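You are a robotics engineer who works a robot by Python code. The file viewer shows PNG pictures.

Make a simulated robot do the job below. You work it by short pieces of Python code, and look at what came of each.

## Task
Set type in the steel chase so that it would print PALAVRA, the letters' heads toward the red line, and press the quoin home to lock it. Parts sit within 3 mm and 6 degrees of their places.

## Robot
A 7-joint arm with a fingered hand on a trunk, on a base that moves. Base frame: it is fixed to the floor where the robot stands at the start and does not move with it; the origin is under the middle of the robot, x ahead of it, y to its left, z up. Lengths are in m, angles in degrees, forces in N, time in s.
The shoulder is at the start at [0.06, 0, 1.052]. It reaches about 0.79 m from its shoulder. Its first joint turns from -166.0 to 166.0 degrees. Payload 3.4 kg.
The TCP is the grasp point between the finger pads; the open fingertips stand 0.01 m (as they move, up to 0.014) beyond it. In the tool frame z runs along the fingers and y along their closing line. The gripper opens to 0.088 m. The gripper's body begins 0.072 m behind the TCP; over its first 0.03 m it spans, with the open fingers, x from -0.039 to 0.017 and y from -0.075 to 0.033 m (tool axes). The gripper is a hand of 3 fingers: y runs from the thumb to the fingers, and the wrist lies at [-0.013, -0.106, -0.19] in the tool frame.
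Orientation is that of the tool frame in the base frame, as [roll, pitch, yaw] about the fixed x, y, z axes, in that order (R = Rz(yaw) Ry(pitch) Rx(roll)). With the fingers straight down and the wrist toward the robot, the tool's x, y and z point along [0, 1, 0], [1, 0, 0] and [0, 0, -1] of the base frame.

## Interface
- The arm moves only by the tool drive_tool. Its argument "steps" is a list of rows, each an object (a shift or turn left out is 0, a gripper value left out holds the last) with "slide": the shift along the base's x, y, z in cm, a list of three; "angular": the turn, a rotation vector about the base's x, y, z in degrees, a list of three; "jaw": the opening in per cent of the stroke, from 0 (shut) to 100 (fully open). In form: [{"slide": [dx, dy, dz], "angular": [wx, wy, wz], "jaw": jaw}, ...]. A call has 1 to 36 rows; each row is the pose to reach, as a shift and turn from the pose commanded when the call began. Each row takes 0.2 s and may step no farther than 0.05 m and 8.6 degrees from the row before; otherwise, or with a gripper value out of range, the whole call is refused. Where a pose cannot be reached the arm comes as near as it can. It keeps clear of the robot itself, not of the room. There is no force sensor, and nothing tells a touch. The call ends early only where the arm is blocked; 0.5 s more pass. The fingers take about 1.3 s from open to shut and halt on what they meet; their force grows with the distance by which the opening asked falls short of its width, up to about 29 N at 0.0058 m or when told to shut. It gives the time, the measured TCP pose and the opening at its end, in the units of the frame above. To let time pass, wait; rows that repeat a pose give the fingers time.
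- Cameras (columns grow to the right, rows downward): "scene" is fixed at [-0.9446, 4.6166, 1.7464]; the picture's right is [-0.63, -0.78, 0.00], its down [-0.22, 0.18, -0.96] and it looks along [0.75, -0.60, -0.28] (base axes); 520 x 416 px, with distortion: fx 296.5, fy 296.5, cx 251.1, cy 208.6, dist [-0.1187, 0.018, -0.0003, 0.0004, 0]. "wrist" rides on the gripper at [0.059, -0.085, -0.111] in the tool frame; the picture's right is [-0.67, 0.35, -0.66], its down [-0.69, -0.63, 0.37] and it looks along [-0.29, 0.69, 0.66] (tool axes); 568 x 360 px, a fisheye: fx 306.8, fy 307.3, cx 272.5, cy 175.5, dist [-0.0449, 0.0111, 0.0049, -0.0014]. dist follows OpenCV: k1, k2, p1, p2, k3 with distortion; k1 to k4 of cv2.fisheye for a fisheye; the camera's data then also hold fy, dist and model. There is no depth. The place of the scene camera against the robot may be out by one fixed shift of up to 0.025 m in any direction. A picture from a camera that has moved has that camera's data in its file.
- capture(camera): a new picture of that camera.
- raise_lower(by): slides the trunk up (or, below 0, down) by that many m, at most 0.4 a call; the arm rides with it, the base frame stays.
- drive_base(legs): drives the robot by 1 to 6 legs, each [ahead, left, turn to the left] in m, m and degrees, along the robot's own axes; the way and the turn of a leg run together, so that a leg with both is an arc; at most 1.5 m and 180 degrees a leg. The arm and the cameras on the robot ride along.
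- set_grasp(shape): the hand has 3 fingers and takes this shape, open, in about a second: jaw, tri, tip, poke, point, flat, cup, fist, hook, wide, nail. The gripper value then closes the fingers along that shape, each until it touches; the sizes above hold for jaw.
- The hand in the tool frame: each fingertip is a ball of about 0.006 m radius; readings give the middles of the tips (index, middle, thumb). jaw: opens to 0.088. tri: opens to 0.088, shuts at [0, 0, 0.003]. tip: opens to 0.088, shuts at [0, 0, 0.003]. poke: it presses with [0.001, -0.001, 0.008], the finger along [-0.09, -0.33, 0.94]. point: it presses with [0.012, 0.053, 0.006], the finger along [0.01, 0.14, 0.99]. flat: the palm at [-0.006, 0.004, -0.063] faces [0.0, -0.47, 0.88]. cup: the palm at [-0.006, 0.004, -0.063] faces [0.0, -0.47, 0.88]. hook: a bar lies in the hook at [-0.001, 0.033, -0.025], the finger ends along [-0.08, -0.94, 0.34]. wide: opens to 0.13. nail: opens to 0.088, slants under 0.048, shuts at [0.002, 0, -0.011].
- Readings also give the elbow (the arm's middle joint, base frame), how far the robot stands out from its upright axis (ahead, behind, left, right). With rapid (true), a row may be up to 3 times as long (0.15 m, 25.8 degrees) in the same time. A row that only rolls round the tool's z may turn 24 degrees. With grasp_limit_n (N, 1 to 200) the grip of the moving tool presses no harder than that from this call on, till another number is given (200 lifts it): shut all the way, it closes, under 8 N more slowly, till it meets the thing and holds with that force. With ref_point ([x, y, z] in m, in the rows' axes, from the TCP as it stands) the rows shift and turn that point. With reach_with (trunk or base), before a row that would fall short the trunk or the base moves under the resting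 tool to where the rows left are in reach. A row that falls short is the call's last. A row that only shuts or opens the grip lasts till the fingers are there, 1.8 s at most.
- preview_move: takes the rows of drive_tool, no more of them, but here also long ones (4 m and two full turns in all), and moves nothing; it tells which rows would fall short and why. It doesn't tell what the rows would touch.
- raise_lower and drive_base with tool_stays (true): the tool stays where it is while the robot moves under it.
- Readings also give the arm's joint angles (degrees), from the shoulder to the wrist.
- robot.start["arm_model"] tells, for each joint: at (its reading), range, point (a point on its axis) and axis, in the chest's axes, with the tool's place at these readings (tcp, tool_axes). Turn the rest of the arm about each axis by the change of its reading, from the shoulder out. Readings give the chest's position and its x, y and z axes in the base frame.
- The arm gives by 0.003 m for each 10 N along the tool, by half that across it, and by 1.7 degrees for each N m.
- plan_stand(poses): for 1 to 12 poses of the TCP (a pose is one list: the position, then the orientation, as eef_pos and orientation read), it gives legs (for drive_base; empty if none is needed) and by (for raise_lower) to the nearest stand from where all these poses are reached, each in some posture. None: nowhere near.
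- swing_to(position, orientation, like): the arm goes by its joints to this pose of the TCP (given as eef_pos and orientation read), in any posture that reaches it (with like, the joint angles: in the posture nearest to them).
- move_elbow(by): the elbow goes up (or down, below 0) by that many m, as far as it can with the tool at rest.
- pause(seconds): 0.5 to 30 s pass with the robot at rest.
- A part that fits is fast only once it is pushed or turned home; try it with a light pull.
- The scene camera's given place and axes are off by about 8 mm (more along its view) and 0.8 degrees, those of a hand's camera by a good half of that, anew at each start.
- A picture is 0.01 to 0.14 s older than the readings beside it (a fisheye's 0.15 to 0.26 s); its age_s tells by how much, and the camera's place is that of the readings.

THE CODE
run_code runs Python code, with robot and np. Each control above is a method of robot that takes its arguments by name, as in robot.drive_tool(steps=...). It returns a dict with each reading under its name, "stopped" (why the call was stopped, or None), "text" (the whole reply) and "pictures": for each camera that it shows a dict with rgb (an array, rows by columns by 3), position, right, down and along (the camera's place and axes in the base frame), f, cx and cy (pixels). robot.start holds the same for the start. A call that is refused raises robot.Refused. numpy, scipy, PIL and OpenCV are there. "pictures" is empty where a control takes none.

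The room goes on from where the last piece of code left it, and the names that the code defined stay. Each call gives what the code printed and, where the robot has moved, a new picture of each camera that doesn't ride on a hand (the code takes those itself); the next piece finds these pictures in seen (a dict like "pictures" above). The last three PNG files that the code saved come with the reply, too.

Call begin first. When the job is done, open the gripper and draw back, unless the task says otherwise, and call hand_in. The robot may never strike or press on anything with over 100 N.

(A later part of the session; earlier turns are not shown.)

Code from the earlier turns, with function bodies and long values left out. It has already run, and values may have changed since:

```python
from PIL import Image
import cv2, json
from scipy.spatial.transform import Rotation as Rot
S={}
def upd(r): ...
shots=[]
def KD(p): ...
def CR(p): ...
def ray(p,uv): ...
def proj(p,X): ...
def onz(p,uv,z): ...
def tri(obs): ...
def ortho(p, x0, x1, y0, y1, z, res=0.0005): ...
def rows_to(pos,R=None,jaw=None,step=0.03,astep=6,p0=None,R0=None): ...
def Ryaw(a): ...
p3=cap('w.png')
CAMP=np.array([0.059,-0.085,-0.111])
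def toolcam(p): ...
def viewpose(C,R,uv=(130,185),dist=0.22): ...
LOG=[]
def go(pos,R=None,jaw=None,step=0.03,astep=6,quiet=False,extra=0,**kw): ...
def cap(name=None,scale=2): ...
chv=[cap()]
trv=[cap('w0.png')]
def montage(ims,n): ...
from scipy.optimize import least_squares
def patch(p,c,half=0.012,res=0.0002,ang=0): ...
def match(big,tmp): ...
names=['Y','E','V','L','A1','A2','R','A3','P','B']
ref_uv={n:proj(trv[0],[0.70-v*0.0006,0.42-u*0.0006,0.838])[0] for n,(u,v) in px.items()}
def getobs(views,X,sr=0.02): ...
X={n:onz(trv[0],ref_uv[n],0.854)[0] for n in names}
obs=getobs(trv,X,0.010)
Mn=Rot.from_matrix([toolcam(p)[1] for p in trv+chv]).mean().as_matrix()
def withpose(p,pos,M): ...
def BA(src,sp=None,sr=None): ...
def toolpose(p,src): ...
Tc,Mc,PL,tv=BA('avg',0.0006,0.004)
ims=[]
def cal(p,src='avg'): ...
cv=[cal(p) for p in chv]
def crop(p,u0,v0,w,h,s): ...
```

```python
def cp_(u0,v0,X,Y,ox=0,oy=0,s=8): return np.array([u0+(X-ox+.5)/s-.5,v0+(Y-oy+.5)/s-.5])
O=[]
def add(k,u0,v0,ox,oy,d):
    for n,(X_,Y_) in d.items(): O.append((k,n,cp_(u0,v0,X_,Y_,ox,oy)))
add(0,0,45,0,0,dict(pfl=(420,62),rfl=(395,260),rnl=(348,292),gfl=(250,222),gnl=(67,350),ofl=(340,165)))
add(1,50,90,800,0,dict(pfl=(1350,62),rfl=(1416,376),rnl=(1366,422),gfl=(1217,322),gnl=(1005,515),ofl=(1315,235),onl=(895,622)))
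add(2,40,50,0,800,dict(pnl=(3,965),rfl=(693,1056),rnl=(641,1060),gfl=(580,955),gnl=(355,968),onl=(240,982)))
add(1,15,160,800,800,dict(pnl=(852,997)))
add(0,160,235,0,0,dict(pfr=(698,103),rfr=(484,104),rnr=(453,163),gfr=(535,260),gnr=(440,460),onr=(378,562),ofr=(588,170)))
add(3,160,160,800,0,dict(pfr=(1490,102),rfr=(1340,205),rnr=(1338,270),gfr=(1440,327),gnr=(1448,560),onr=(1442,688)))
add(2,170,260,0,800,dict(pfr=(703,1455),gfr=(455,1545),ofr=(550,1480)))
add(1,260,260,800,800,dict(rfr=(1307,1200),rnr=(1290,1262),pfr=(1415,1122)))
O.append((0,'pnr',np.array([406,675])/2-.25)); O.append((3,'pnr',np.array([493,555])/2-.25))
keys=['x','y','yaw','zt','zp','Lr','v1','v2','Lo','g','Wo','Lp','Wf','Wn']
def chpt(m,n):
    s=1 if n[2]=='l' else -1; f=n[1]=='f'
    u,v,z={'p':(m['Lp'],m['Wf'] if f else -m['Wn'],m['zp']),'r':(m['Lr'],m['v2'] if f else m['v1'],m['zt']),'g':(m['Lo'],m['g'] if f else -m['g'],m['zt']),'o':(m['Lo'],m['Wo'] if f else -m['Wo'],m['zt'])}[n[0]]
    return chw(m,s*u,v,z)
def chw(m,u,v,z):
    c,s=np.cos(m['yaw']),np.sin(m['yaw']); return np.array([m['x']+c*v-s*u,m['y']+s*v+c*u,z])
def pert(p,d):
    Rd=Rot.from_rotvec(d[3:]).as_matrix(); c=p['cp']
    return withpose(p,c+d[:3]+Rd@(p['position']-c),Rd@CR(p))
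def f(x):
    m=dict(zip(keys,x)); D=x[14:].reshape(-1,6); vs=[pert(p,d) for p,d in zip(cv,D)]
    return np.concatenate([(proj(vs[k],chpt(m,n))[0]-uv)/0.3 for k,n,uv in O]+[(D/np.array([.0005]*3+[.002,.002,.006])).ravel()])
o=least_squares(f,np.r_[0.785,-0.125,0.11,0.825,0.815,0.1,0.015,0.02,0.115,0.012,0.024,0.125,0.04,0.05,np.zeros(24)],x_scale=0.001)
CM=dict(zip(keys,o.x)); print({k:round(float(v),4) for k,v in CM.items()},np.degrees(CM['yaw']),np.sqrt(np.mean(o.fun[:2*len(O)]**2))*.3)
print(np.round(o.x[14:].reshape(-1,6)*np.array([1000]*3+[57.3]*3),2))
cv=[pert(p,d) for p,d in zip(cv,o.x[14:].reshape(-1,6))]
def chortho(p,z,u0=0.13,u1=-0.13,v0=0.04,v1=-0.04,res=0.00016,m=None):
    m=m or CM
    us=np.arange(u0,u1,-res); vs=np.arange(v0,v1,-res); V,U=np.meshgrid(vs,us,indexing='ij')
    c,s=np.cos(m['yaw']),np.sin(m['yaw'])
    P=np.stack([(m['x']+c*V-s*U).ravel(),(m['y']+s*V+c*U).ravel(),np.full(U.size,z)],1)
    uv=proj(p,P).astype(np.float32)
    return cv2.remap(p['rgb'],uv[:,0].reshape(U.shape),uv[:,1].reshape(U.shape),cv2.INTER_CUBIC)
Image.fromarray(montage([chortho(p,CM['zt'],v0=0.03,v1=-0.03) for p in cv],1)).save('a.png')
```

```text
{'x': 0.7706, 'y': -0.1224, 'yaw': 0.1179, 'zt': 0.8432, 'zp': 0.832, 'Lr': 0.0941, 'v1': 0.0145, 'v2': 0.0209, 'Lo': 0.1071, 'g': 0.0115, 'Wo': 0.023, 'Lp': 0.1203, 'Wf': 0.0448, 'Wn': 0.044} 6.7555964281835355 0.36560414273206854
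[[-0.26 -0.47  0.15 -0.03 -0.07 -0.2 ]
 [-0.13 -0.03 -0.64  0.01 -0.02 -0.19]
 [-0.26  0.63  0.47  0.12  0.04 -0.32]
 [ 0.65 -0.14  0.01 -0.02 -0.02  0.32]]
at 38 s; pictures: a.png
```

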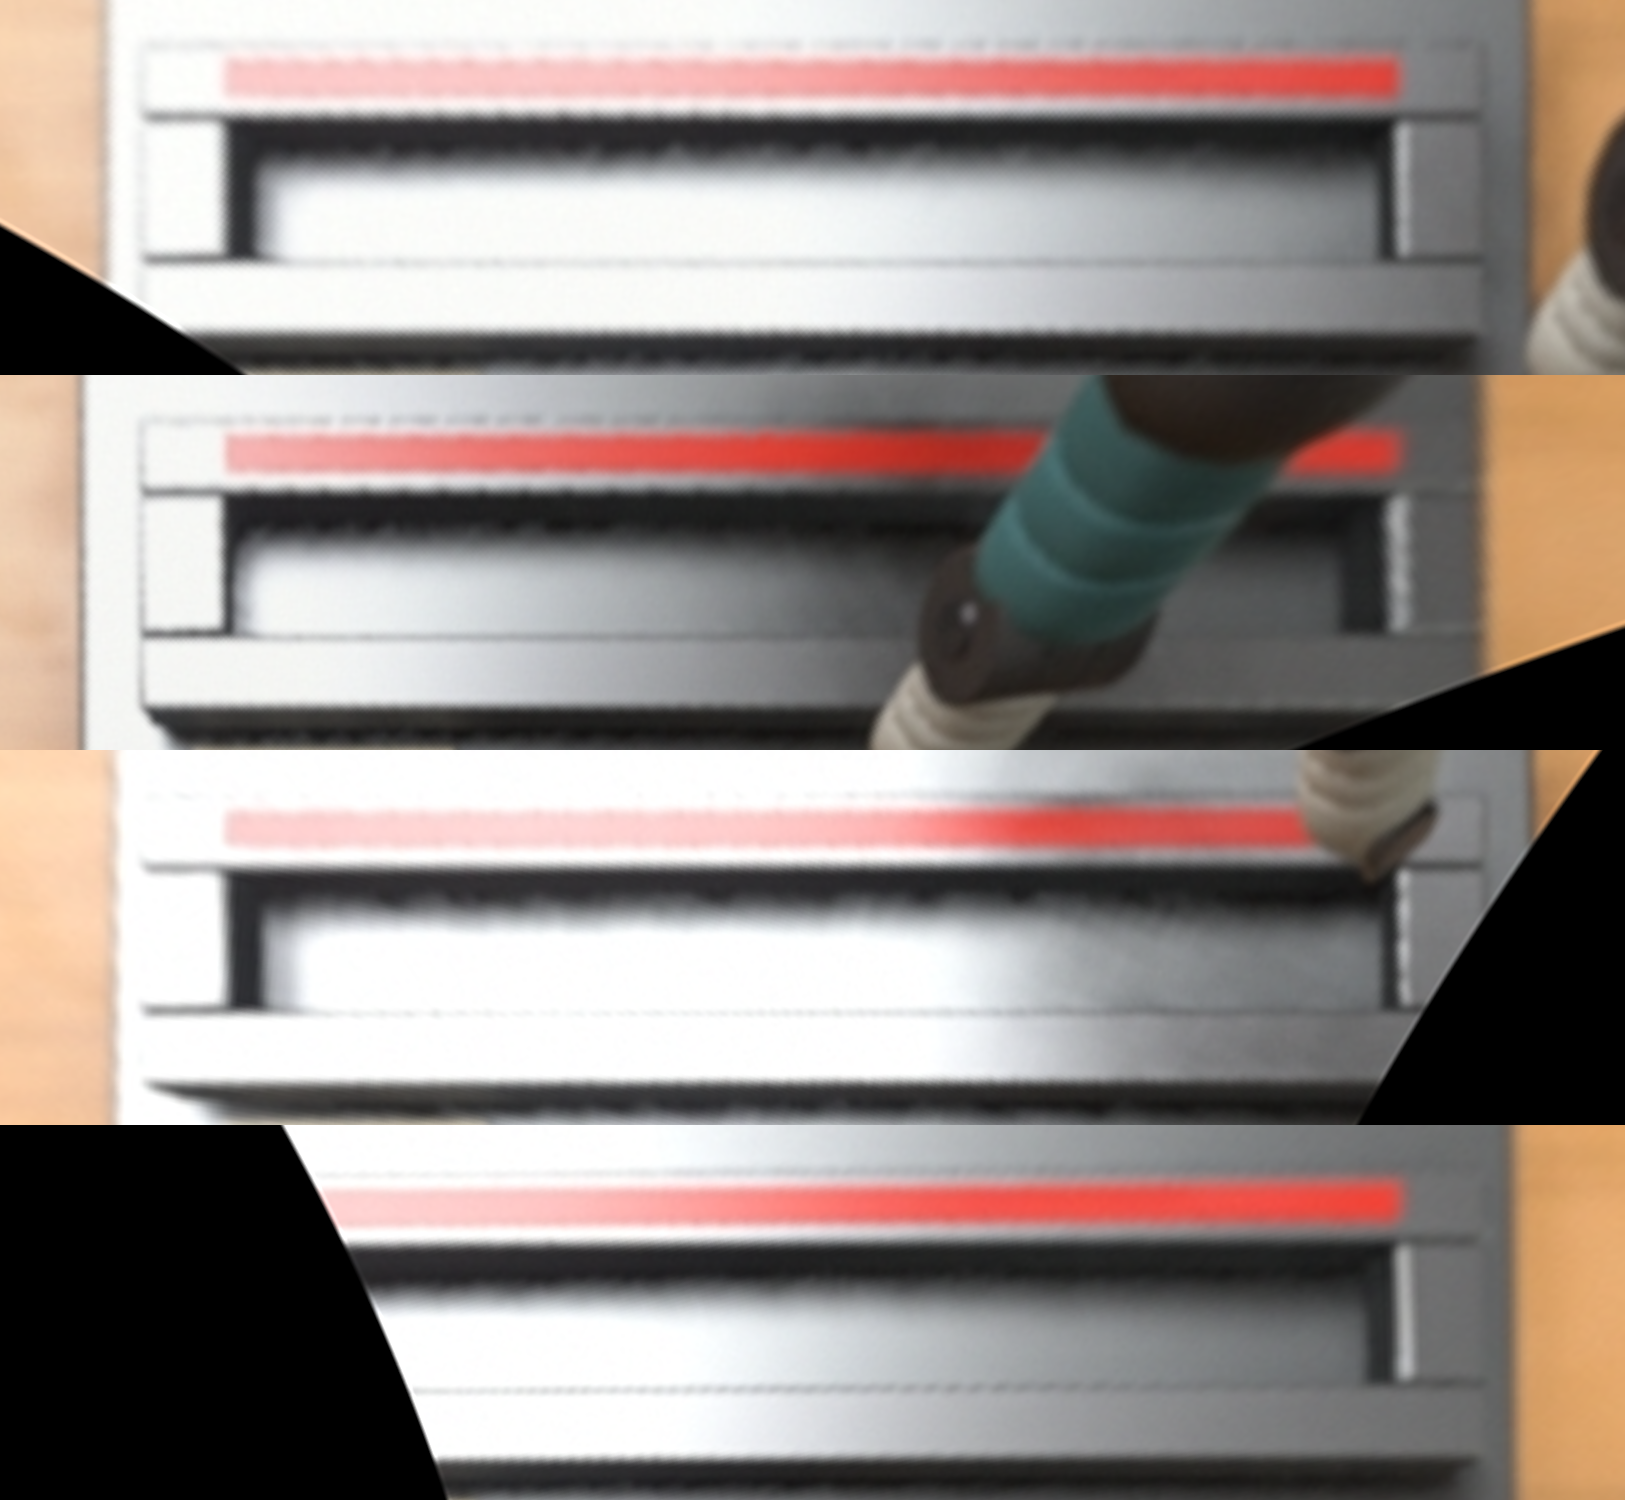

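```python
def cropat(p,Xw,h=32,s=8):
    u,v=np.round(proj(p,Xw)[0]).astype(int); u0,v0=max(u-h,0),max(v-h,0); return crop(p,u0,v0,2*h,2*h,s),(u0,v0)
L=[cropat(tv[k],[0.625,0.303,0.828]) for k in (0,1,3,5,6,7)]; print([l[1] for l in L])
Image.fromarray(montage([l[0] for l in L],3)).save('a.png')
L2=[cropat(tv[k],[0.5807,0.1808,0.835]) for k in (0,1,3,5,6,7)]; print([l[1] for l in L2])
Image.fromarray(montage([l[0] for l in L2],3)).save('b.png')
```

```text
[(np.int64(86), np.int64(86)), (np.int64(50), np.int64(93)), (np.int64(23), np.int64(167)), (np.int64(119), np.int64(91)), (np.int64(142), np.int64(117)), (np.int64(160), np.int64(139))]
[(np.int64(150), np.int64(228)), (np.int64(180), np.int64(200)), (np.int64(165), np.int64(118)), (np.int64(113), np.int64(254)), (np.int64(65), np.int64(231)), (np.int64(28), np.int64(207))]
at 38 s; pictures: a.png, b.png
```

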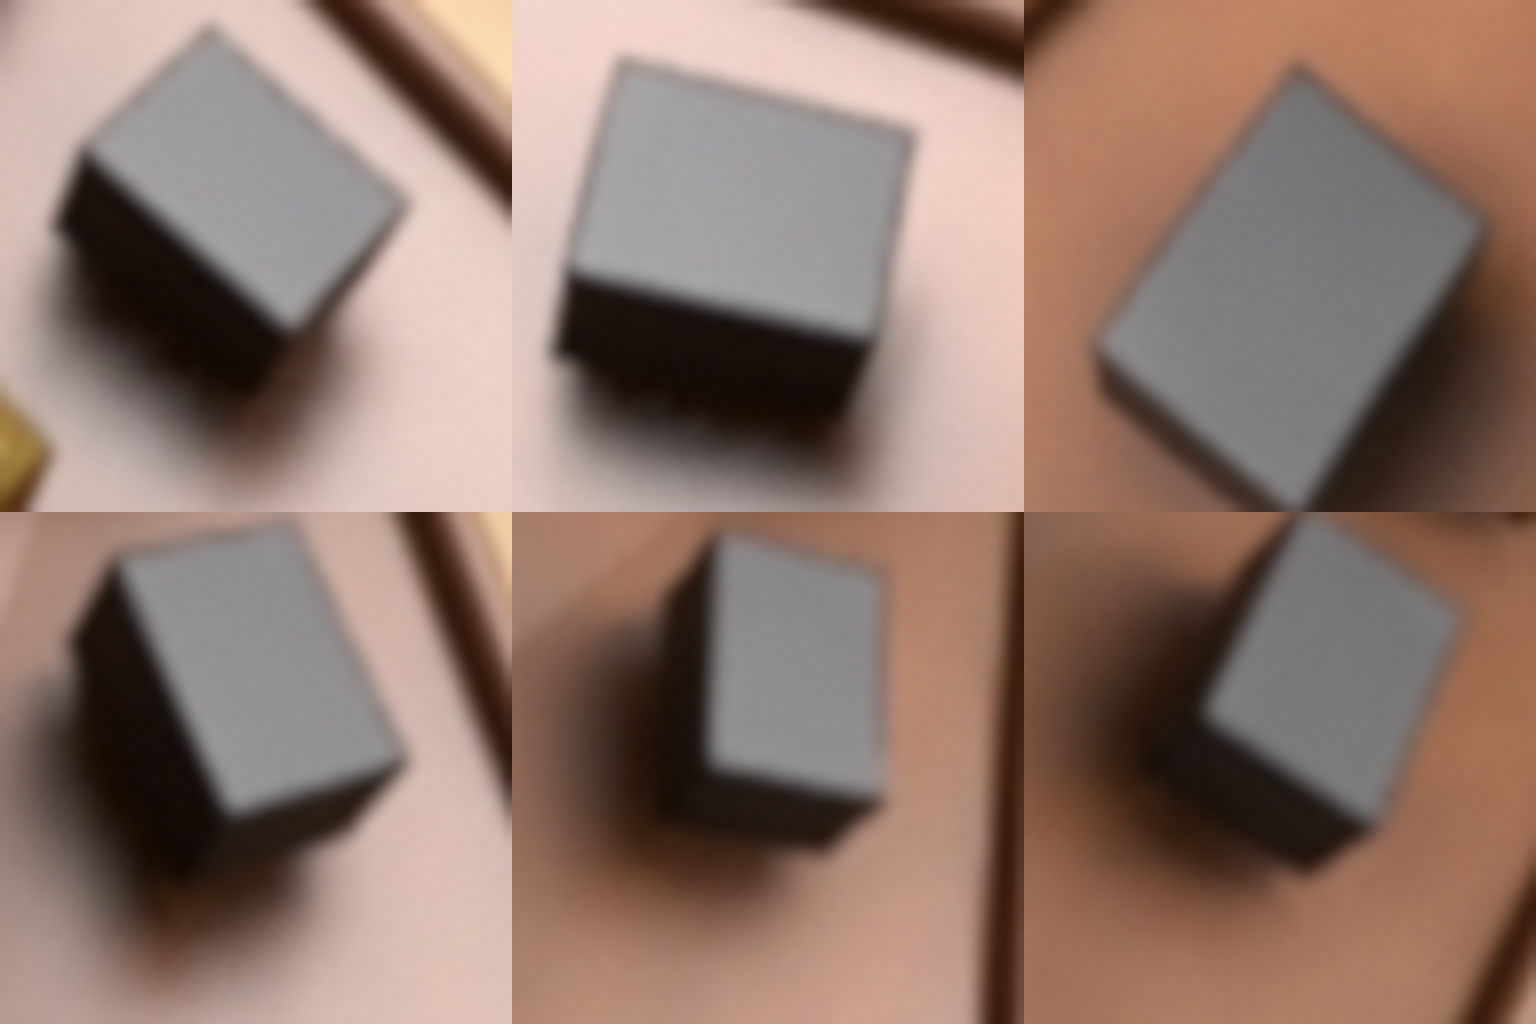

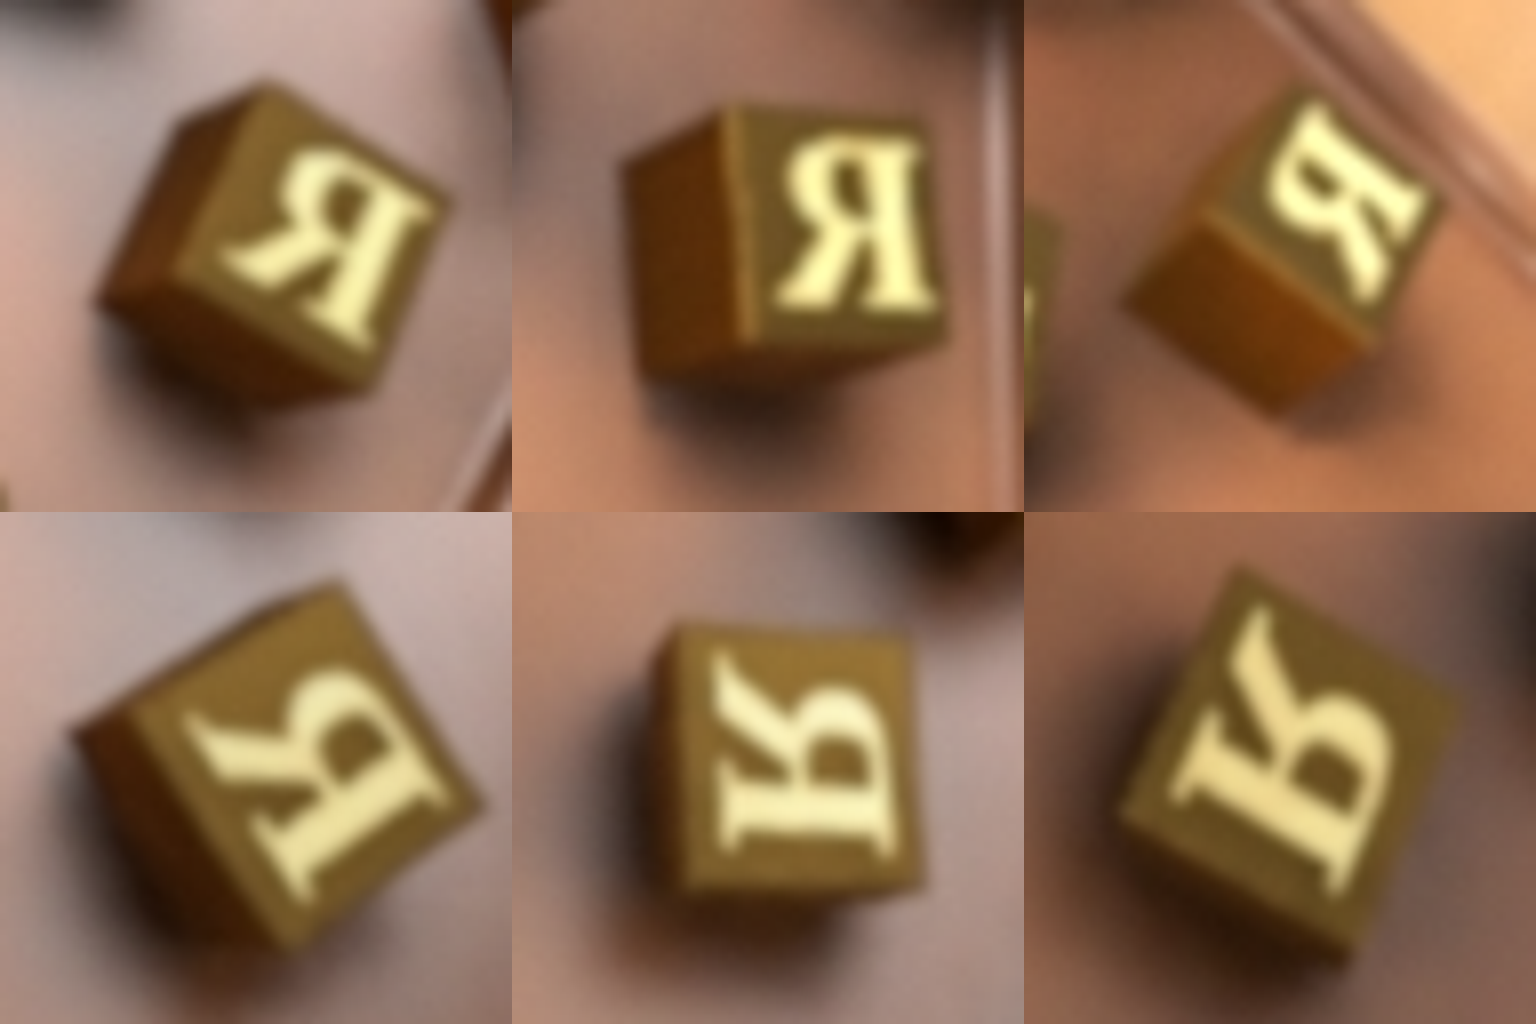

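```python
def boxc(x):
    c,s=np.cos(x[2]),np.sin(x[2]); out=[]
    for z in (x[3],x[4]):
        for a,b in ((1,1),(1,-1),(-1,-1),(-1,1)):
            out.append([x[0]+c*a*x[5]/2-s*b*x[6]/2,x[1]+s*a*x[5]/2+c*b*x[6]/2,z])
    return np.array(out)
def fitbox(Ls,tops,bots,x0,ks=(0,1,3,5,6,7)):
    ob=[]
    for i,k in enumerate(ks):
        u0,v0=Ls[i][1]
        for typ,pts in ((0,tops[i]),(1,bots[i])):
            for X_,Y_ in pts: ob.append((k,typ,cp_(u0,v0,X_,Y_,512*(i%3),512*(i//3))))
    def f(x):
        C=boxc(x); r=[]
        for k,t,uv in ob:
            d=proj(tv[k],C[4*t:4*t+4])-uv; r.append(d[np.argmin((d**2).sum(1))])
        return np.ravel(r)
    o=least_squares(f,x0,x_scale=[.001,.001,.05,.001,.001,.001,.001]); print(np.round(o.x,4),np.degrees(o.x[2]),np.sqrt(np.mean(o.fun**2))); return o.x
QB=fitbox(L,[[(211,22),(413,203),(290,337),(83,150)],[(620,55),(918,131),(875,342),(568,268)],[(1297,60),(1490,222),(1093,347)],[(118,555),(410,765),(228,822)],[(718,527),(886,573),(886,802),(706,768)],[(1466,615),(1380,828),(1201,715)]],
 [[(54,230),(250,403)],[(552,358),(843,425)],[(1103,395)],[(70,645),(345,832)],[(828,855),(665,600)],[(1310,880),(1145,765)]],[0.625,0.303,0.17,0.84,0.82,0.022,0.03])
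RB=fitbox(L2,[[(265,76),(456,200),(373,393),(173,275)],[(725,100),(925,115),(950,343),(742,345)],[(1450,205),(1370,352),(1203,218),(1305,85)],[(340,574),(488,805),(290,955),(127,710)],[(675,620),(913,635),(927,887),(682,890)],[(1240,560),(1468,712),(1352,958),(1116,815)]],
 [[(177,128),(94,303),(265,412)],[(620,165),(642,380)],[(1120,303),(1278,420)],[(70,735)],[],[]],[0.5807,0.1808,0.24,0.847,0.82,0.022,0.022])
```

```text
[0.6202 0.307  0.2287 0.8433 0.8279 0.0221 0.0299] 13.10565100476542 0.35511131193146234
[0.5815 0.1808 0.2499 0.8463 0.8251 0.0221 0.0225] 14.315351155216504 0.5481849964505058
at 38 s; pictures: none, as the robot has not moved
```

```python
go([0.62,0.08,0.95],Ryaw(6),extra=1)
def toolview(p,T=None): return withpose(p,Tc if T is None else T,Mc)
def drawtips(p,s=6,T=None,box=(190,130,200,220)):
    q=toolview(p,T); u0,v0,w,h=box; im=crop(p,u0,v0,w,h,s).copy()
    for t in p['rd']['fingertips']:
        t=np.array(t); d=t-q['position']; d/=np.linalg.norm(d); a=np.cross(d,[1,0,0]);a/=np.linalg.norm(a);b=np.cross(d,a)
        pts=proj(q,[t+0.006*(np.cos(h_)*a+np.sin(h_)*b) for h_ in np.linspace(0,6.283,40)])
        cv2.polylines(im,[np.round((pts-[u0,v0]+.5)*s-.5).astype(np.int32)],True,(255,0,0),1)
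    return im
fv=[]
for j in (100,45,25,0):
    go(S['cp'],jaw=j,extra=2); fv.append(cap()); print(S['r']['fingertips'])
Image.fromarray(montage([drawtips(p,4) for p in fv],2)).save('a.png')
```

```text
at [0.6199, 0.0805, 0.9515] err mm [-0.1  0.5  1.5] deg [ 0.2  0.  -0.1] grip 0.0876 stop None q [90.2, -35.3, 79.6, 132.7, 76.8, 35.4, -60.0]
at [0.62, 0.0806, 0.9515] err mm [0.  0.6 1.5] deg [ 0.1  0.1 -0.1] grip 0.0876 stop None q [90.2, -35.3, 79.7, 132.7, 76.8, 35.5, -59.9]
[[0.0053, 0.0487, 0.0019], [-0.0094, 0.0502, 0.0034], [0.0006, -0.0504, 0.0013]]
at [0.62, 0.0807, 0.9515] err mm [0.  0.7 1.5] deg [ 0.1  0.1 -0.1] grip 0.0395 stop None q [90.2, -35.3, 79.7, 132.7, 76.8, 35.5, -59.9]
[[0.0049, 0.0254, 0.0034], [-0.0091, 0.0251, 0.0034], [-0.0008, -0.0261, 0.0021]]
at [0.62, 0.0807, 0.9515] err mm [0.  0.7 1.5] deg [ 0.1  0.1 -0.1] grip 0.0224 stop None q [90.2, -35.3, 79.7, 132.7, 76.8, 35.5, -59.9]
[[0.0048, 0.017, 0.002], [-0.0087, 0.0166, 0.0022], [0.0004, -0.0172, 0.002]]
at [0.62, 0.0807, 0.9515] err mm [0.  0.7 1.5] deg [ 0.1  0.1 -0.1] grip 0.0 stop None q [90.2, -35.3, 79.7, 132.7, 76.8, 35.5, -59.9]
[[0.0044, -0.0015, 0.002], [-0.0088, 0.0007, 0.0025], [-0.0026, 0.0009, 0.0007]]
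at 47 s; pictures: scene, a.png
```

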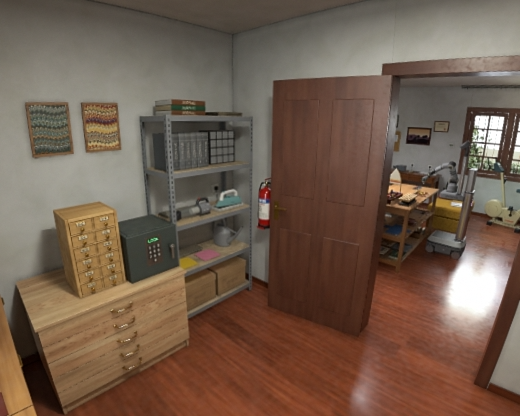

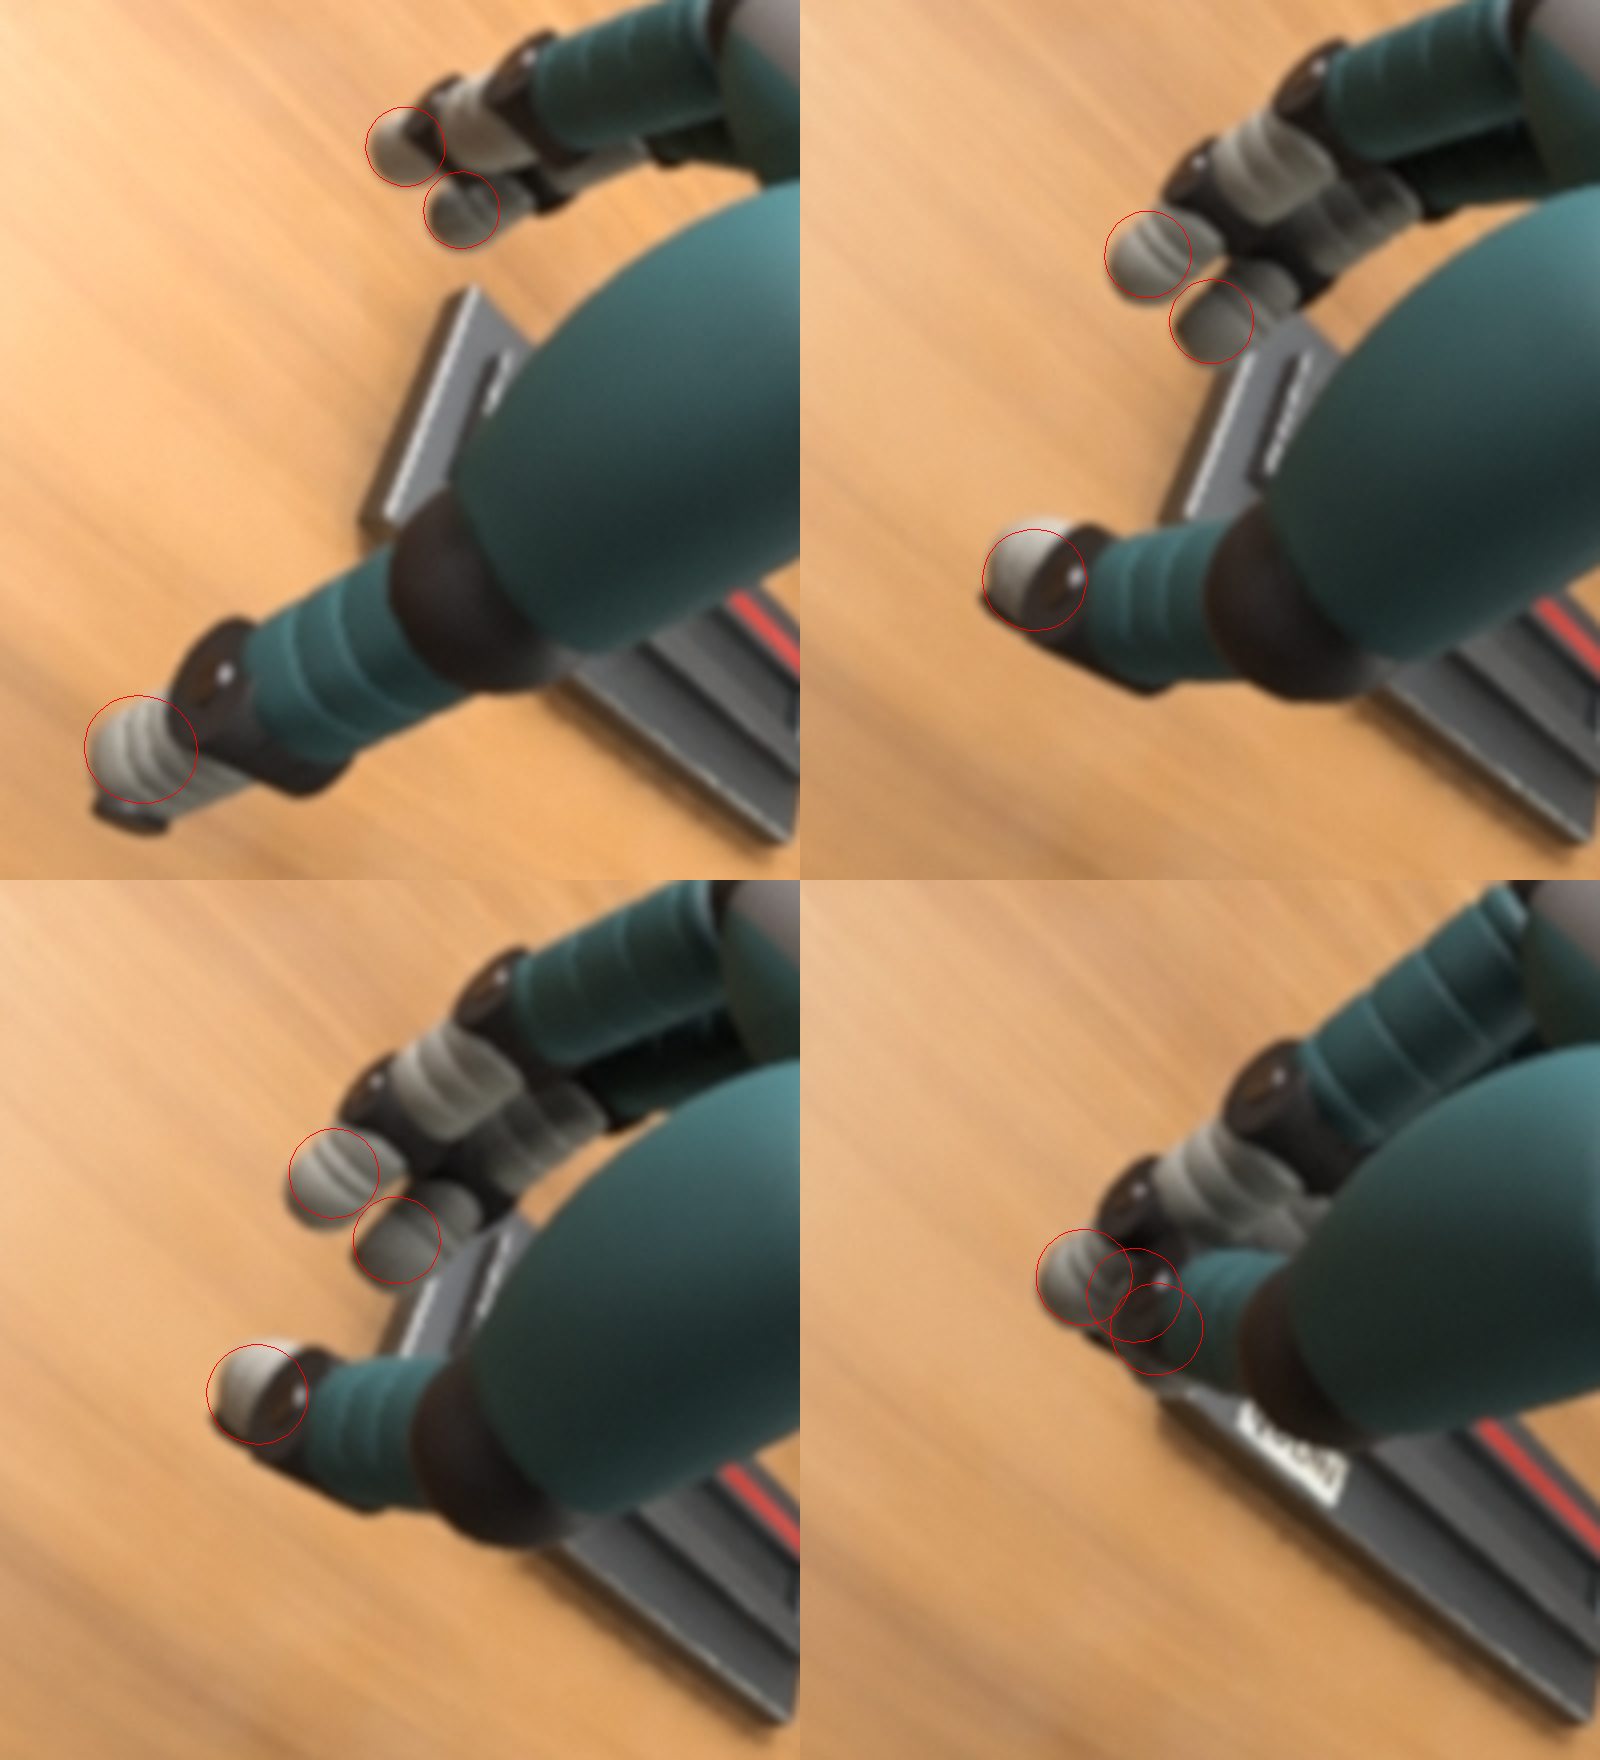

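```python
T0=Tc.copy(); M0=Mc.copy()
C=chw(CM,0,0.018,0.843)
cands=[(-30,(270,70),0.33),(-10,(200,90),0.26),(6,(130,185),0.36),(25,(150,140),0.22),(45,(220,70),0.30),(-45,(220,80),0.26)]
for a,uv,d in cands:
    P=viewpose(C,Ryaw(a),uv,d); q=withpose(p3,P+Ryaw(a)@Tc,Ryaw(a)@Mc)
    print(a,np.round(P,3),np.round(proj(q,[chpt(CM,'rfl'),chpt(CM,'rfr')])).tolist(),robot.preview_move(steps=rows_to(P,Ryaw(a),p0=S['cp'],R0=S['cR']))['text'].split('fingertips')[0].strip()[:100])
```

```text
-30 [ 0.592 -0.066  0.898] [[193.0, 32.0], [326.0, 98.0]] every row is in reach
-10 [ 0.672 -0.182  0.906] [[113.0, 28.0], [282.0, 146.0]] every row is in reach
6 [ 0.725 -0.197  1.055] [[78.0, 127.0], [190.0, 237.0]] every row is in reach
25 [ 0.788 -0.207  0.912] [[105.0, 42.0], [222.0, 253.0]] every row is in reach
45 [ 0.742 -0.287  0.912] [[204.0, 7.0], [249.0, 159.0]] would fall short: row 13 (row 13: the arm is stretched; short by 0.019 m and 2.0 degrees; no clear p
-45 [ 0.653 -0.092  0.893] [[112.0, 63.0], [292.0, 91.0]] every row is in reach
at 47 s; pictures: scene
```

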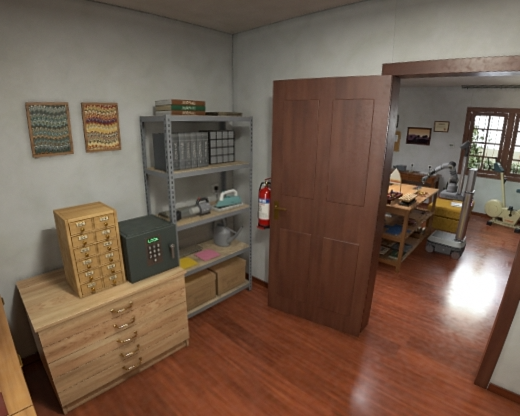

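```python
go(S['cp'],jaw=100,quiet=True)
ch2=[]
for i in (0,5,1,3,2):
    a,uv,d=cands[i]; go(viewpose(C,Ryaw(a),uv,d),Ryaw(a),extra=2); ch2.append(cap())
Image.fromarray(montage([chortho(cal(p),CM['zt'],v0=0.04,v1=-0.02,res=0.0002) for p in ch2],1)).save('a.png')
```

```text
at [0.593, -0.0651, 0.9015] err mm [1.  1.2 3.2] deg [ 0.2 -0.   0.1] grip 0.0864 stop None q [112.8, -37.4, 89.5, 139.4, 86.3, 22.7, -52.9]
at [0.6528, -0.091, 0.896] err mm [0.1 0.9 3. ] deg [-0.1 -0.4  0.1] grip 0.0864 stop None q [127.0, -54.5, 98.4, 122.7, 74.7, 29.3, -18.5]
at [0.6703, -0.1825, 0.9096] err mm [-1.3 -0.2  3.2] deg [ 0.3 -0.1 -0. ] grip 0.0864 stop None q [163.0, -44.3, 111.6, 109.5, 90.9, 47.4, -82.0]
at [0.7031, -0.1892, 0.9102] err mm [-84.7  17.9  -2.2] deg [ -0.2   0.2 -25. ] grip 0.0864 stop None q [163.9, -77.1, 91.4, 97.6, 113.5, 78.5, -79.7]
at [0.6418, -0.1774, 1.0518] err mm [-83.   19.6  -3.2] deg [ -0.2  -0.2 -25.2] grip 0.0864 stop None q [149.5, -63.7, 71.0, 106.8, 90.5, 78.6, -58.7]
at 58 s; pictures: scene, a.png
```

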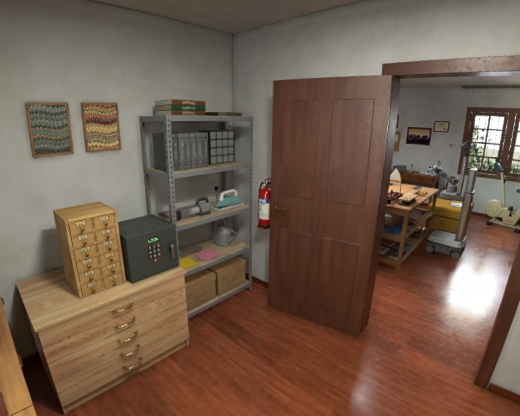

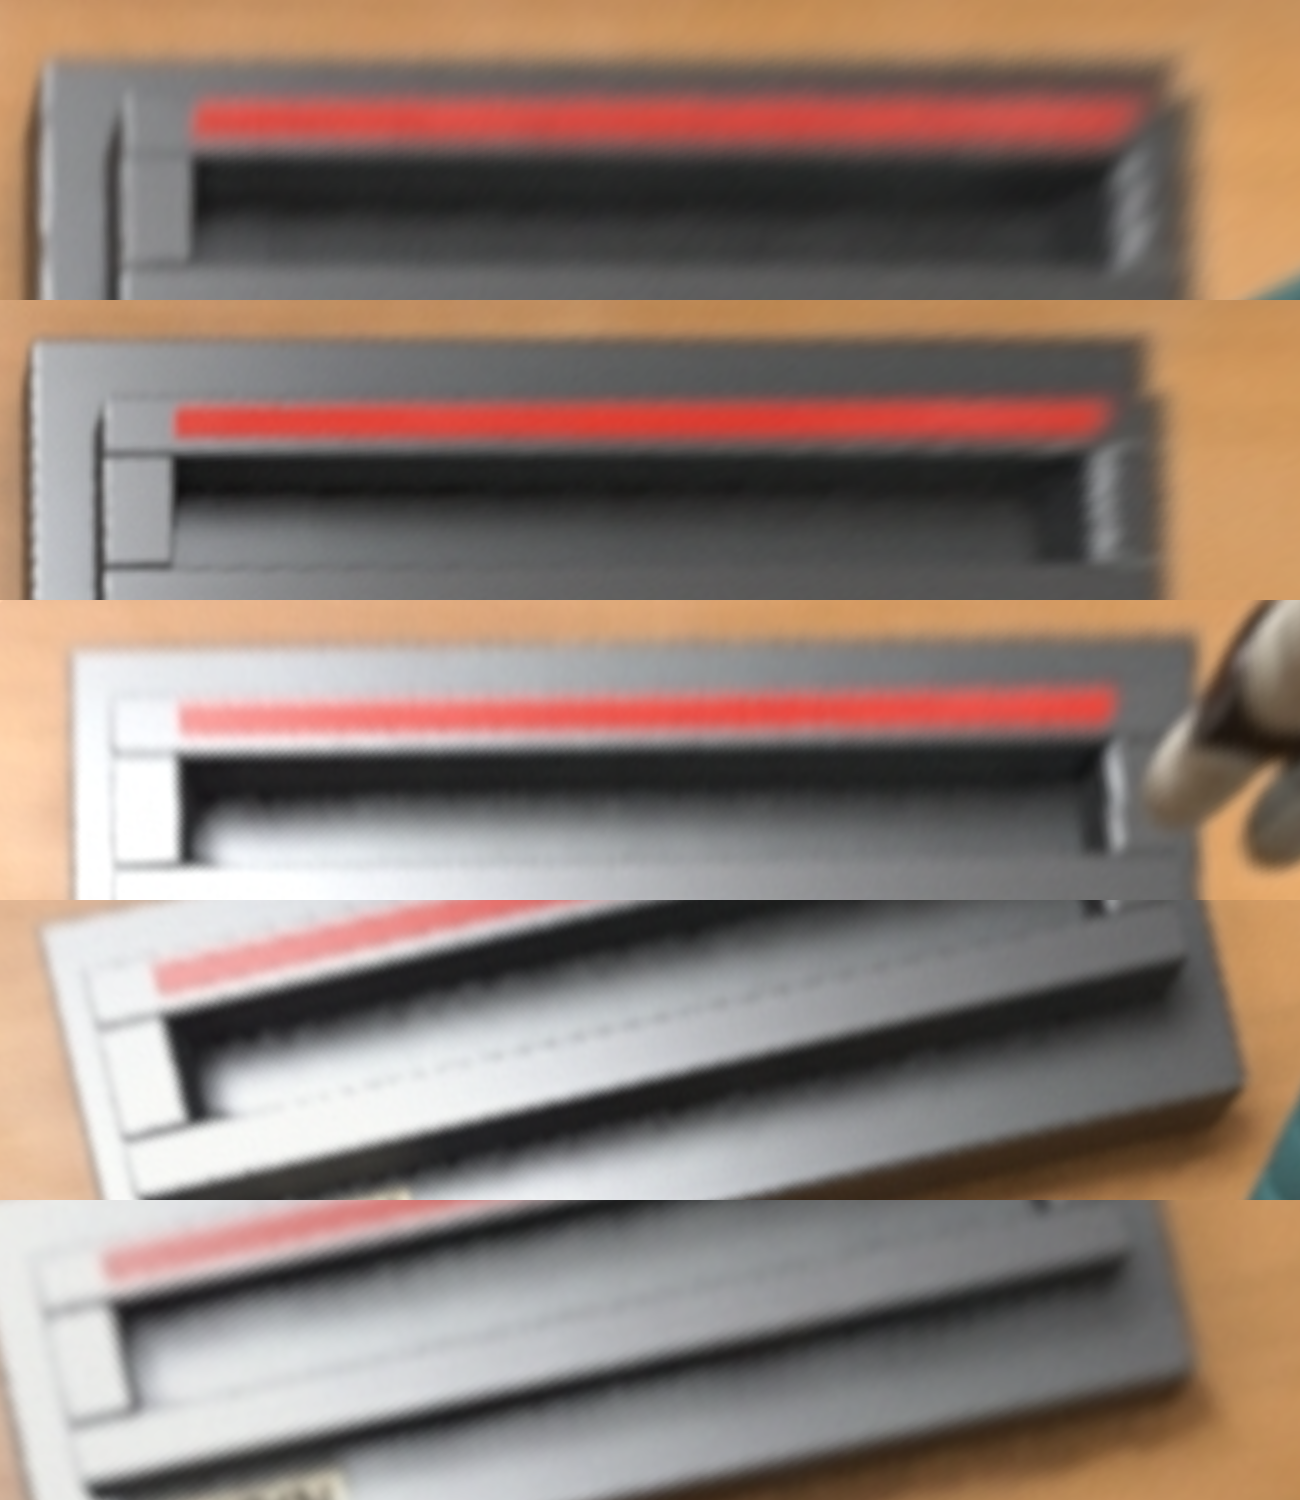

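```python
print(LOG[-2][2]['text'])
r=upd(robot.swing_to(position=[0.68,-0.1,1.05],orientation=[180,0,96],like=[15,15,0,100,0,30,-10])); print(r['text'])
S['cp']=np.array([0.68,-0.1,1.05]); S['cR']=Ryaw(6)
```

```text
time: 55.8
eef_pos: [0.7031, -0.1892, 0.9102]
orientation: [-179.8, 0.2, 90.0]
grip_width: 0.0864
shape: jaw
fingertips: [[0.0052, 0.0509, 0.0011], [-0.0093, 0.0497, 0.004], [0.0002, -0.0501, 0.0014]]
joint angles: [163.9, -77.1, 91.4, 97.6, 113.5, 78.5, -79.7]
elbow: [0.4842, 0.0899, 1.1094]
out of reach, approached as far as the arm can: row 2 (row 2: joint 1 at its end (1 is at the shoulder); short by 0.007 m and 2.0 degrees)
joints allow a turn about the tool's z of: [110.0, 0.0]
trunk travel left (down, up): [-0.525, 0.065]
robot x, y, heading: [0.1748, 0.0187, 6.4]
stands out: [0.564, 0.259, 0.261, 0.307]
chest position: [0.1765, 0.019, 1.0519]
chest axes: [[0.9944, 0.1059, 0.0], [-0.1059, 0.9944, -0.0003], [-0.0001, 0.0003, 1.0]]
time: 61.0
eef_pos: [0.6799, -0.1003, 1.0503]
orientation: [180.0, 0.0, 95.8]
grip_width: 0.0864
shape: jaw
fingertips: [[0.0052, 0.0509, 0.0011], [-0.0093, 0.0497, 0.004], [0.0002, -0.0501, 0.0014]]
joint angles: [38.9, 6.8, 9.7, 101.9, 24.9, 40.8, -43.8]
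elbow: [0.297, -0.005, 1.3058]
trunk travel left (down, up): [-0.525, 0.065]
robot x, y, heading: [0.1748, 0.0187, 6.4]
stands out: [0.55, 0.259, 0.261, 0.258]
chest position: [0.1762, 0.019, 1.052]
chest axes: [[0.9944, 0.1059, 0.0004], [-0.1059, 0.9944, -0.0003], [-0.0004, 0.0002, 1.0]]
at 61 s; pictures: scene
```

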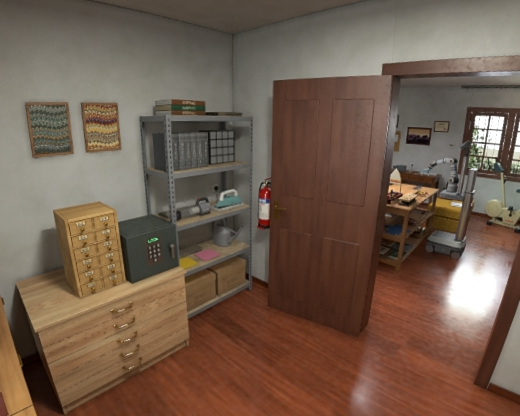

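```python
for p in shots:
    if 'cp' in p and not p.get('fixed'): p['cp']=p['cp']+[0,0,0.0015]; p['fixed']=True
for p in ch2[3:]: p['cp']=p['tcp'].copy(); p['cR']=p['R'].copy()
def toolpose(p,src='avg'):
    if src=='cmd': return p['cp'],p['cR']
    if src=='eef': return p['tcp'],p['R']
    if src=='cam':
        R=CR(p)@Mn.T; return p['position']-R@CAMP,R
    a=[toolpose(p,s) for s in ('eef','cam','cmd','cmd')]; return np.mean([q[0] for q in a],0),Rot.from_matrix([q[1] for q in a]).mean().as_matrix()
def go(pos,R=None,jaw=None,step=0.03,astep=6,quiet=False,extra=0,**kw):
    R=S['cR'] if R is None else R
    rows=rows_to(pos,R,jaw,step,astep,S['cp'],S['cR'])
    rows=rows+[rows[-1]]*extra
    t=robot.preview_move(steps=rows)['text']
    if not t.startswith('every row is in reach'): raise RuntimeError(t)
    r=upd(robot.drive_tool(steps=rows,**kw))
    S['cp']=np.array(pos,float);S['cR']=R
    e=S['pos']-S['cp']; er=Rot.from_matrix(S['R']@R.T).as_rotvec(degrees=True)
    LOG.append((S['cp'].copy(),R.copy(),r))
    if not quiet: print('at',r['eef_pos'],'err',np.round(e*1000,1),np.round(er,1),'grip',r['grip_width'],'q',np.round(r['joint angles']).astype(int).tolist())
    if r['stopped'] or 'out of reach' in r['text']: raise RuntimeError(r['text'])
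    return r
def swing(pos,yaw,like):
    r=upd(robot.swing_to(position=list(map(float,pos)),orientation=[180,0,90+yaw],like=like)); S['cp']=np.array(pos,float); S['cR']=Ryaw(yaw)
    print('swung',r['eef_pos'],r['orientation'],r['joint angles'],r['stopped']); return r
for i in (2,3):
    a,uv,d=cands[i]; go(viewpose(C,Ryaw(a),uv,d),Ryaw(a),extra=2); ch2.append(cap())
def redness(im):
    im=im.astype(np.float32); return (im[...,0]-im[...,1])/(255-0*im[...,1])
def redobs(q,m,z=None):
    # returns pixel observations of the red line: centre points and ends
    z=z or m['zt']; res=0.0002; vc=(m['v1']+m['v2'])/2
    im=chortho(q,z,0.11,-0.11,vc+0.008,vc-0.008,res,m).astype(np.float32)
    r=im[...,0]-im[...,1]; r[(im[...,1]-im[...,2])>14]=0; r=np.clip(r,0,None)
    us=0.11-np.arange(r.shape[1])*res; vs=vc+0.008-np.arange(r.shape[0])*res
    out=[]
    for u in np.arange(-0.085,0.0851,0.01):
        j=int(round((0.11-u)/res)); pr=r[:,j-10:j+11].mean(1); mx=pr.max()
        if mx<25 or r[:,j-10:j+11].max(0).min()<0.7*mx or im[:,j-10:j+11].sum(2).min()==0: continue
        w=np.clip((pr/mx-0.3)/0.4,0,1); wd=w.sum()*res
        if not 0.0052<wd<0.0078: continue
        out.append(('c',u,proj(q,chw(m,u,(w*vs).sum()/w.sum(),z))[0]))
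    for s in (1,-1):
        cs=[o for o in out if o[0]=='c' and abs(o[1]-s*0.085)<1e-4]
        if not cs: continue
        j=int(round((0.11-s*0.085)/res)); i0=int(np.argmax(cv2.blur(r[:,j-10:j+11].mean(1)[:,None],(1,31))))
        pr=r[max(i0-6,0):i0+7].mean(0); lv=pr[j-5:j+6].mean(); k=j
        while 0<k<len(pr)-1 and pr[k]>lv/2: k-=s
        ue=us[k]-s*res*(lv/2-pr[k])/(pr[k+s]-pr[k]+1e-6)
        if abs(abs(ue)-m['Lr'])<0.006: out.append(('e',s,proj(q,chw(m,ue,vs[i0],z))[0]))
    return out
def tochase(m,P):
    P=np.atleast_2d(P); c,s=np.cos(m['yaw']),np.sin(m['yaw']); dx=P[:,0]-m['x']; dy=P[:,1]-m['y']
    return np.stack([-s*dx+c*dy,c*dx+s*dy,P[:,2]],1)
def redres(q,m,ob):
    r=[]
    for t,u,uv in ob:
        c=tochase(m,onz(q,uv,m['zt']))[0]
        r.append((c[1]-(m['v1']+m['v2'])/2)/0.0003 if t=='c' else (c[0]-u*m['Lr'])/0.0003)
    return np.array(r)
allv=[cal(p) for p in chv+ch2]; ro=[redobs(q,CM) for q in allv]; print([(len(o),sum(t[0]=='e' for t in o)) for o in ro])
def f(x):
    m=dict(zip(keys,x)); D=x[14:].reshape(-1,6); vs=[pert(p,d) for p,d in zip(allv,D)]
    return np.concatenate([(proj(vs[k],chpt(m,n))[0]-uv)/0.4 for k,n,uv in O]+[redres(q,m,o) for q,o in zip(vs,ro)]+[(D/np.array([.0006]*3+[.002,.002,.006])).ravel()])
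o=least_squares(f,np.r_[[CM[k] for k in keys],np.zeros(6*len(allv))],x_scale=0.001)
CM=dict(zip(keys,o.x)); print({k:round(float(v),4) for k,v in CM.items()},np.degrees(CM['yaw']),np.sqrt(np.mean(o.fun**2)))
print(np.round(np.sqrt(np.diag(np.linalg.inv(o.jac.T@o.jac)))[:14]*1000,2))
print(np.round(o.x[14:].reshape(-1,6)*np.array([1000]*3+[57.3]*3),2))
```

```text
at [0.7232, -0.1984, 1.0569] err [-1.6 -1.4  1.9] [ 0.  -0.  -0.3] grip 0.0864 q [44, 26, 6, 76, 25, 51, -49]
at [0.7889, -0.2076, 0.9113] err [ 1.1 -0.5 -1.1] [0.  0.2 0. ] grip 0.0864 q [44, 58, 12, 50, 25, 55, -69]
[(20, 2), (15, 2), (18, 1), (17, 1), (5, 1), (20, 2), (20, 2), (20, 2), (20, 2), (20, 2), (20, 2)]
{'x': 0.77, 'y': -0.1223, 'yaw': 0.1228, 'zt': 0.8439, 'zp': 0.8327, 'Lr': 0.0934, 'v1': 0.0143, 'v2': 0.0206, 'Lo': 0.1064, 'g': 0.0114, 'Wo': 0.0229, 'Lp': 0.1196, 'Wf': 0.0445, 'Wn': 0.0438} 7.0361147226194625 0.5860095300014001
[0.38 0.23 1.72 0.54 0.8  0.24 0.13 0.14 0.3  0.1  0.13 0.46 0.42 0.23]
[[ 0.07 -0.16 -0.53 -0.04 -0.05  0.06]
 [-0.25 -0.3  -1.03  0.01  0.    0.09]
 [-0.23  1.07 -0.04  0.12  0.02 -0.07]
 [ 0.83  0.13 -0.29  0.01  0.02  0.34]
 [ 0.33  0.54  0.26  0.02 -0.04  0.51]
 [ 0.48 -0.83  0.82 -0.09 -0.09 -0.07]
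 [-0.56  0.06  0.16  0.07  0.02 -0.42]
 [-0.26 -0.6   0.08 -0.02  0.01 -0.37]
 [-0.18  0.26 -0.18  0.04  0.04  0.22]
 [-0.04  0.18  0.35  0.05 -0.01 -0.06]
 [-0.2  -0.35  0.4   0.03  0.01 -0.08]]
at 64 s; pictures: scene
```

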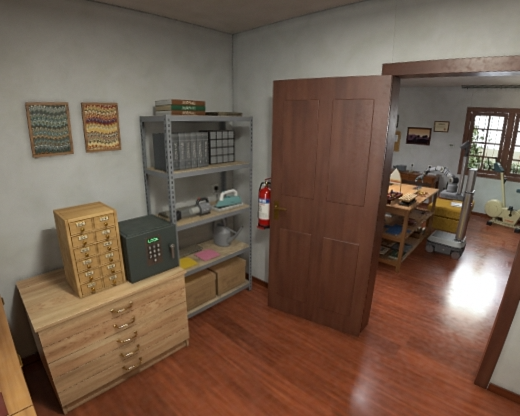

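```python
from scipy.optimize import minimize
from scipy.ndimage import map_coordinates
ZB=0.8463; ZL=0.8484
head0={'Y':7,'E':97,'V':23,'L':-145,'A1':-10.5,'A2':-121,'R':14,'A3':-137,'P':176,'B':7}
def gold(im): im=im.astype(np.float32); return np.clip(im[...,1]-0.5*im[...,0]-0.4*im[...,2],-5,18)
SO={};TM={};ims=[]
for n in names:
    ks=[k for m,k,uv,s in obs if m==n]
    c=np.array([PL[n][0],PL[n][1],ZB]); g=np.mean([gold(patch(tv[k],c,0.02,0.0002)) for k in ks],0)
    def cost(x):
        t=np.linspace(-8,8,17); sc=0
        for e in range(4):
            a=np.radians(x[2]+90*e); nx,ny=np.cos(a),np.sin(a)
            for off,sg in ((10.3,1),(10.6,1),(11.4,-1),(11.7,-1)):
                px_=x[0]+nx*off-ny*t; py_=x[1]+ny*off+nx*t
                sc+=sg*map_coordinates(g,[100-px_/0.2,100-py_/0.2],order=1).mean()
        return -sc
    best=min((minimize(cost,[dx,dy,head0[n]],method='Nelder-Mead',options=dict(initial_simplex=np.array([dx,dy,head0[n]])+np.vstack([np.zeros(3),np.diag([.7,.7,2])]))) for dx in(-1,1) for dy in(-1,1)),key=lambda o:o.fun)
    SO[n]=np.array([c[0]+best.x[0]/1000,c[1]+best.x[1]/1000,best.x[2]])
    TM[n]=np.mean([patch(tv[k],[SO[n][0],SO[n][1],ZL],0.0095,0.0002,SO[n][2]).astype(float) for k in ks],0).astype(np.uint8)
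    im=np.mean([patch(tv[k],[SO[n][0],SO[n][1],ZB],0.015,0.0001,SO[n][2]).astype(float) for k in ks],0).astype(np.uint8)
    cv2.rectangle(im,(40,40),(260,260),(0,0,255),1); ims.append(im)
    print(n,np.round(SO[n],4))
Image.fromarray(montage(ims,5)).save('a.png')
def sq(c,a=0.011,b=0.011):
    t=np.linspace(-1,1,21); pts=np.concatenate([np.c_[t*a,0*t+b],np.c_[t*a,0*t-b],np.c_[0*t+a,t*b],np.c_[0*t-a,t*b]])
    h=np.radians(c[2]); return pts@np.array([[np.cos(h),np.sin(h)],[-np.sin(h),np.cos(h)]])+c[:2]
def clearance(n,yaw,others,op=0.034):
    c=SO[n]; h=np.radians(yaw); ey=np.array([np.cos(h),np.sin(h)]); ex=np.array([-np.sin(h),np.cos(h)])
    F=[c[:2]+ex*x+ey*s*(op/2+0.006+t) for x,s in((0.007,1),(-0.007,1),(0.002,-1)) for t in np.linspace(0,0.01,5)]
    return min((round(1000*(np.linalg.norm(sq(SO[m])[:,None]-np.array(F)[None],axis=2).min()-0.007),1),m) for m in others if m!=n)
for n in ('P','A1','L','A2','A3','V','R'):
    print(n,[(round(y),clearance(n,y,names)) for y in [(SO[n][2]+90*k+180)%360-180 for k in range(4)] if abs(y)<100])
```

```text
Y [0.6166 0.3672 8.5671]
E [ 0.5698  0.3023 97.6625]
V [ 0.5667  0.2602 23.4942]
L [   0.6007    0.2243 -144.9125]
A1 [  0.6481   0.2267 -10.6682]
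A2 [   0.6334    0.1674 -120.2407]
R [ 0.581   0.1811 13.9218]
A3 [   0.5259    0.1893 -133.4944]
P [  0.5392   0.3328 175.8301]
B [0.5153 0.2952 7.0662]
P [(-94, (np.float64(-3.0), 'B')), (-4, (np.float64(2.7), 'E')), (86, (np.float64(1.9), 'B'))]
A1 [(-11, (np.float64(0.6), 'L')), (79, (np.float64(8.9), 'A2'))]
L [(-55, (np.float64(-4.0), 'V')), (35, (np.float64(0.1), 'A1'))]
A2 [(-30, (np.float64(7.3), 'R')), (60, (np.float64(9.6), 'A1'))]
A3 [(-43, (np.float64(9.8), 'R')), (47, (np.float64(16.4), 'R'))]
V [(23, (np.float64(9.8), 'E')), (-67, (np.float64(-3.0), 'E'))]
R [(14, (np.float64(5.7), 'A2')), (-76, (np.float64(9.2), 'L'))]
at 64 s; pictures: a.png
```

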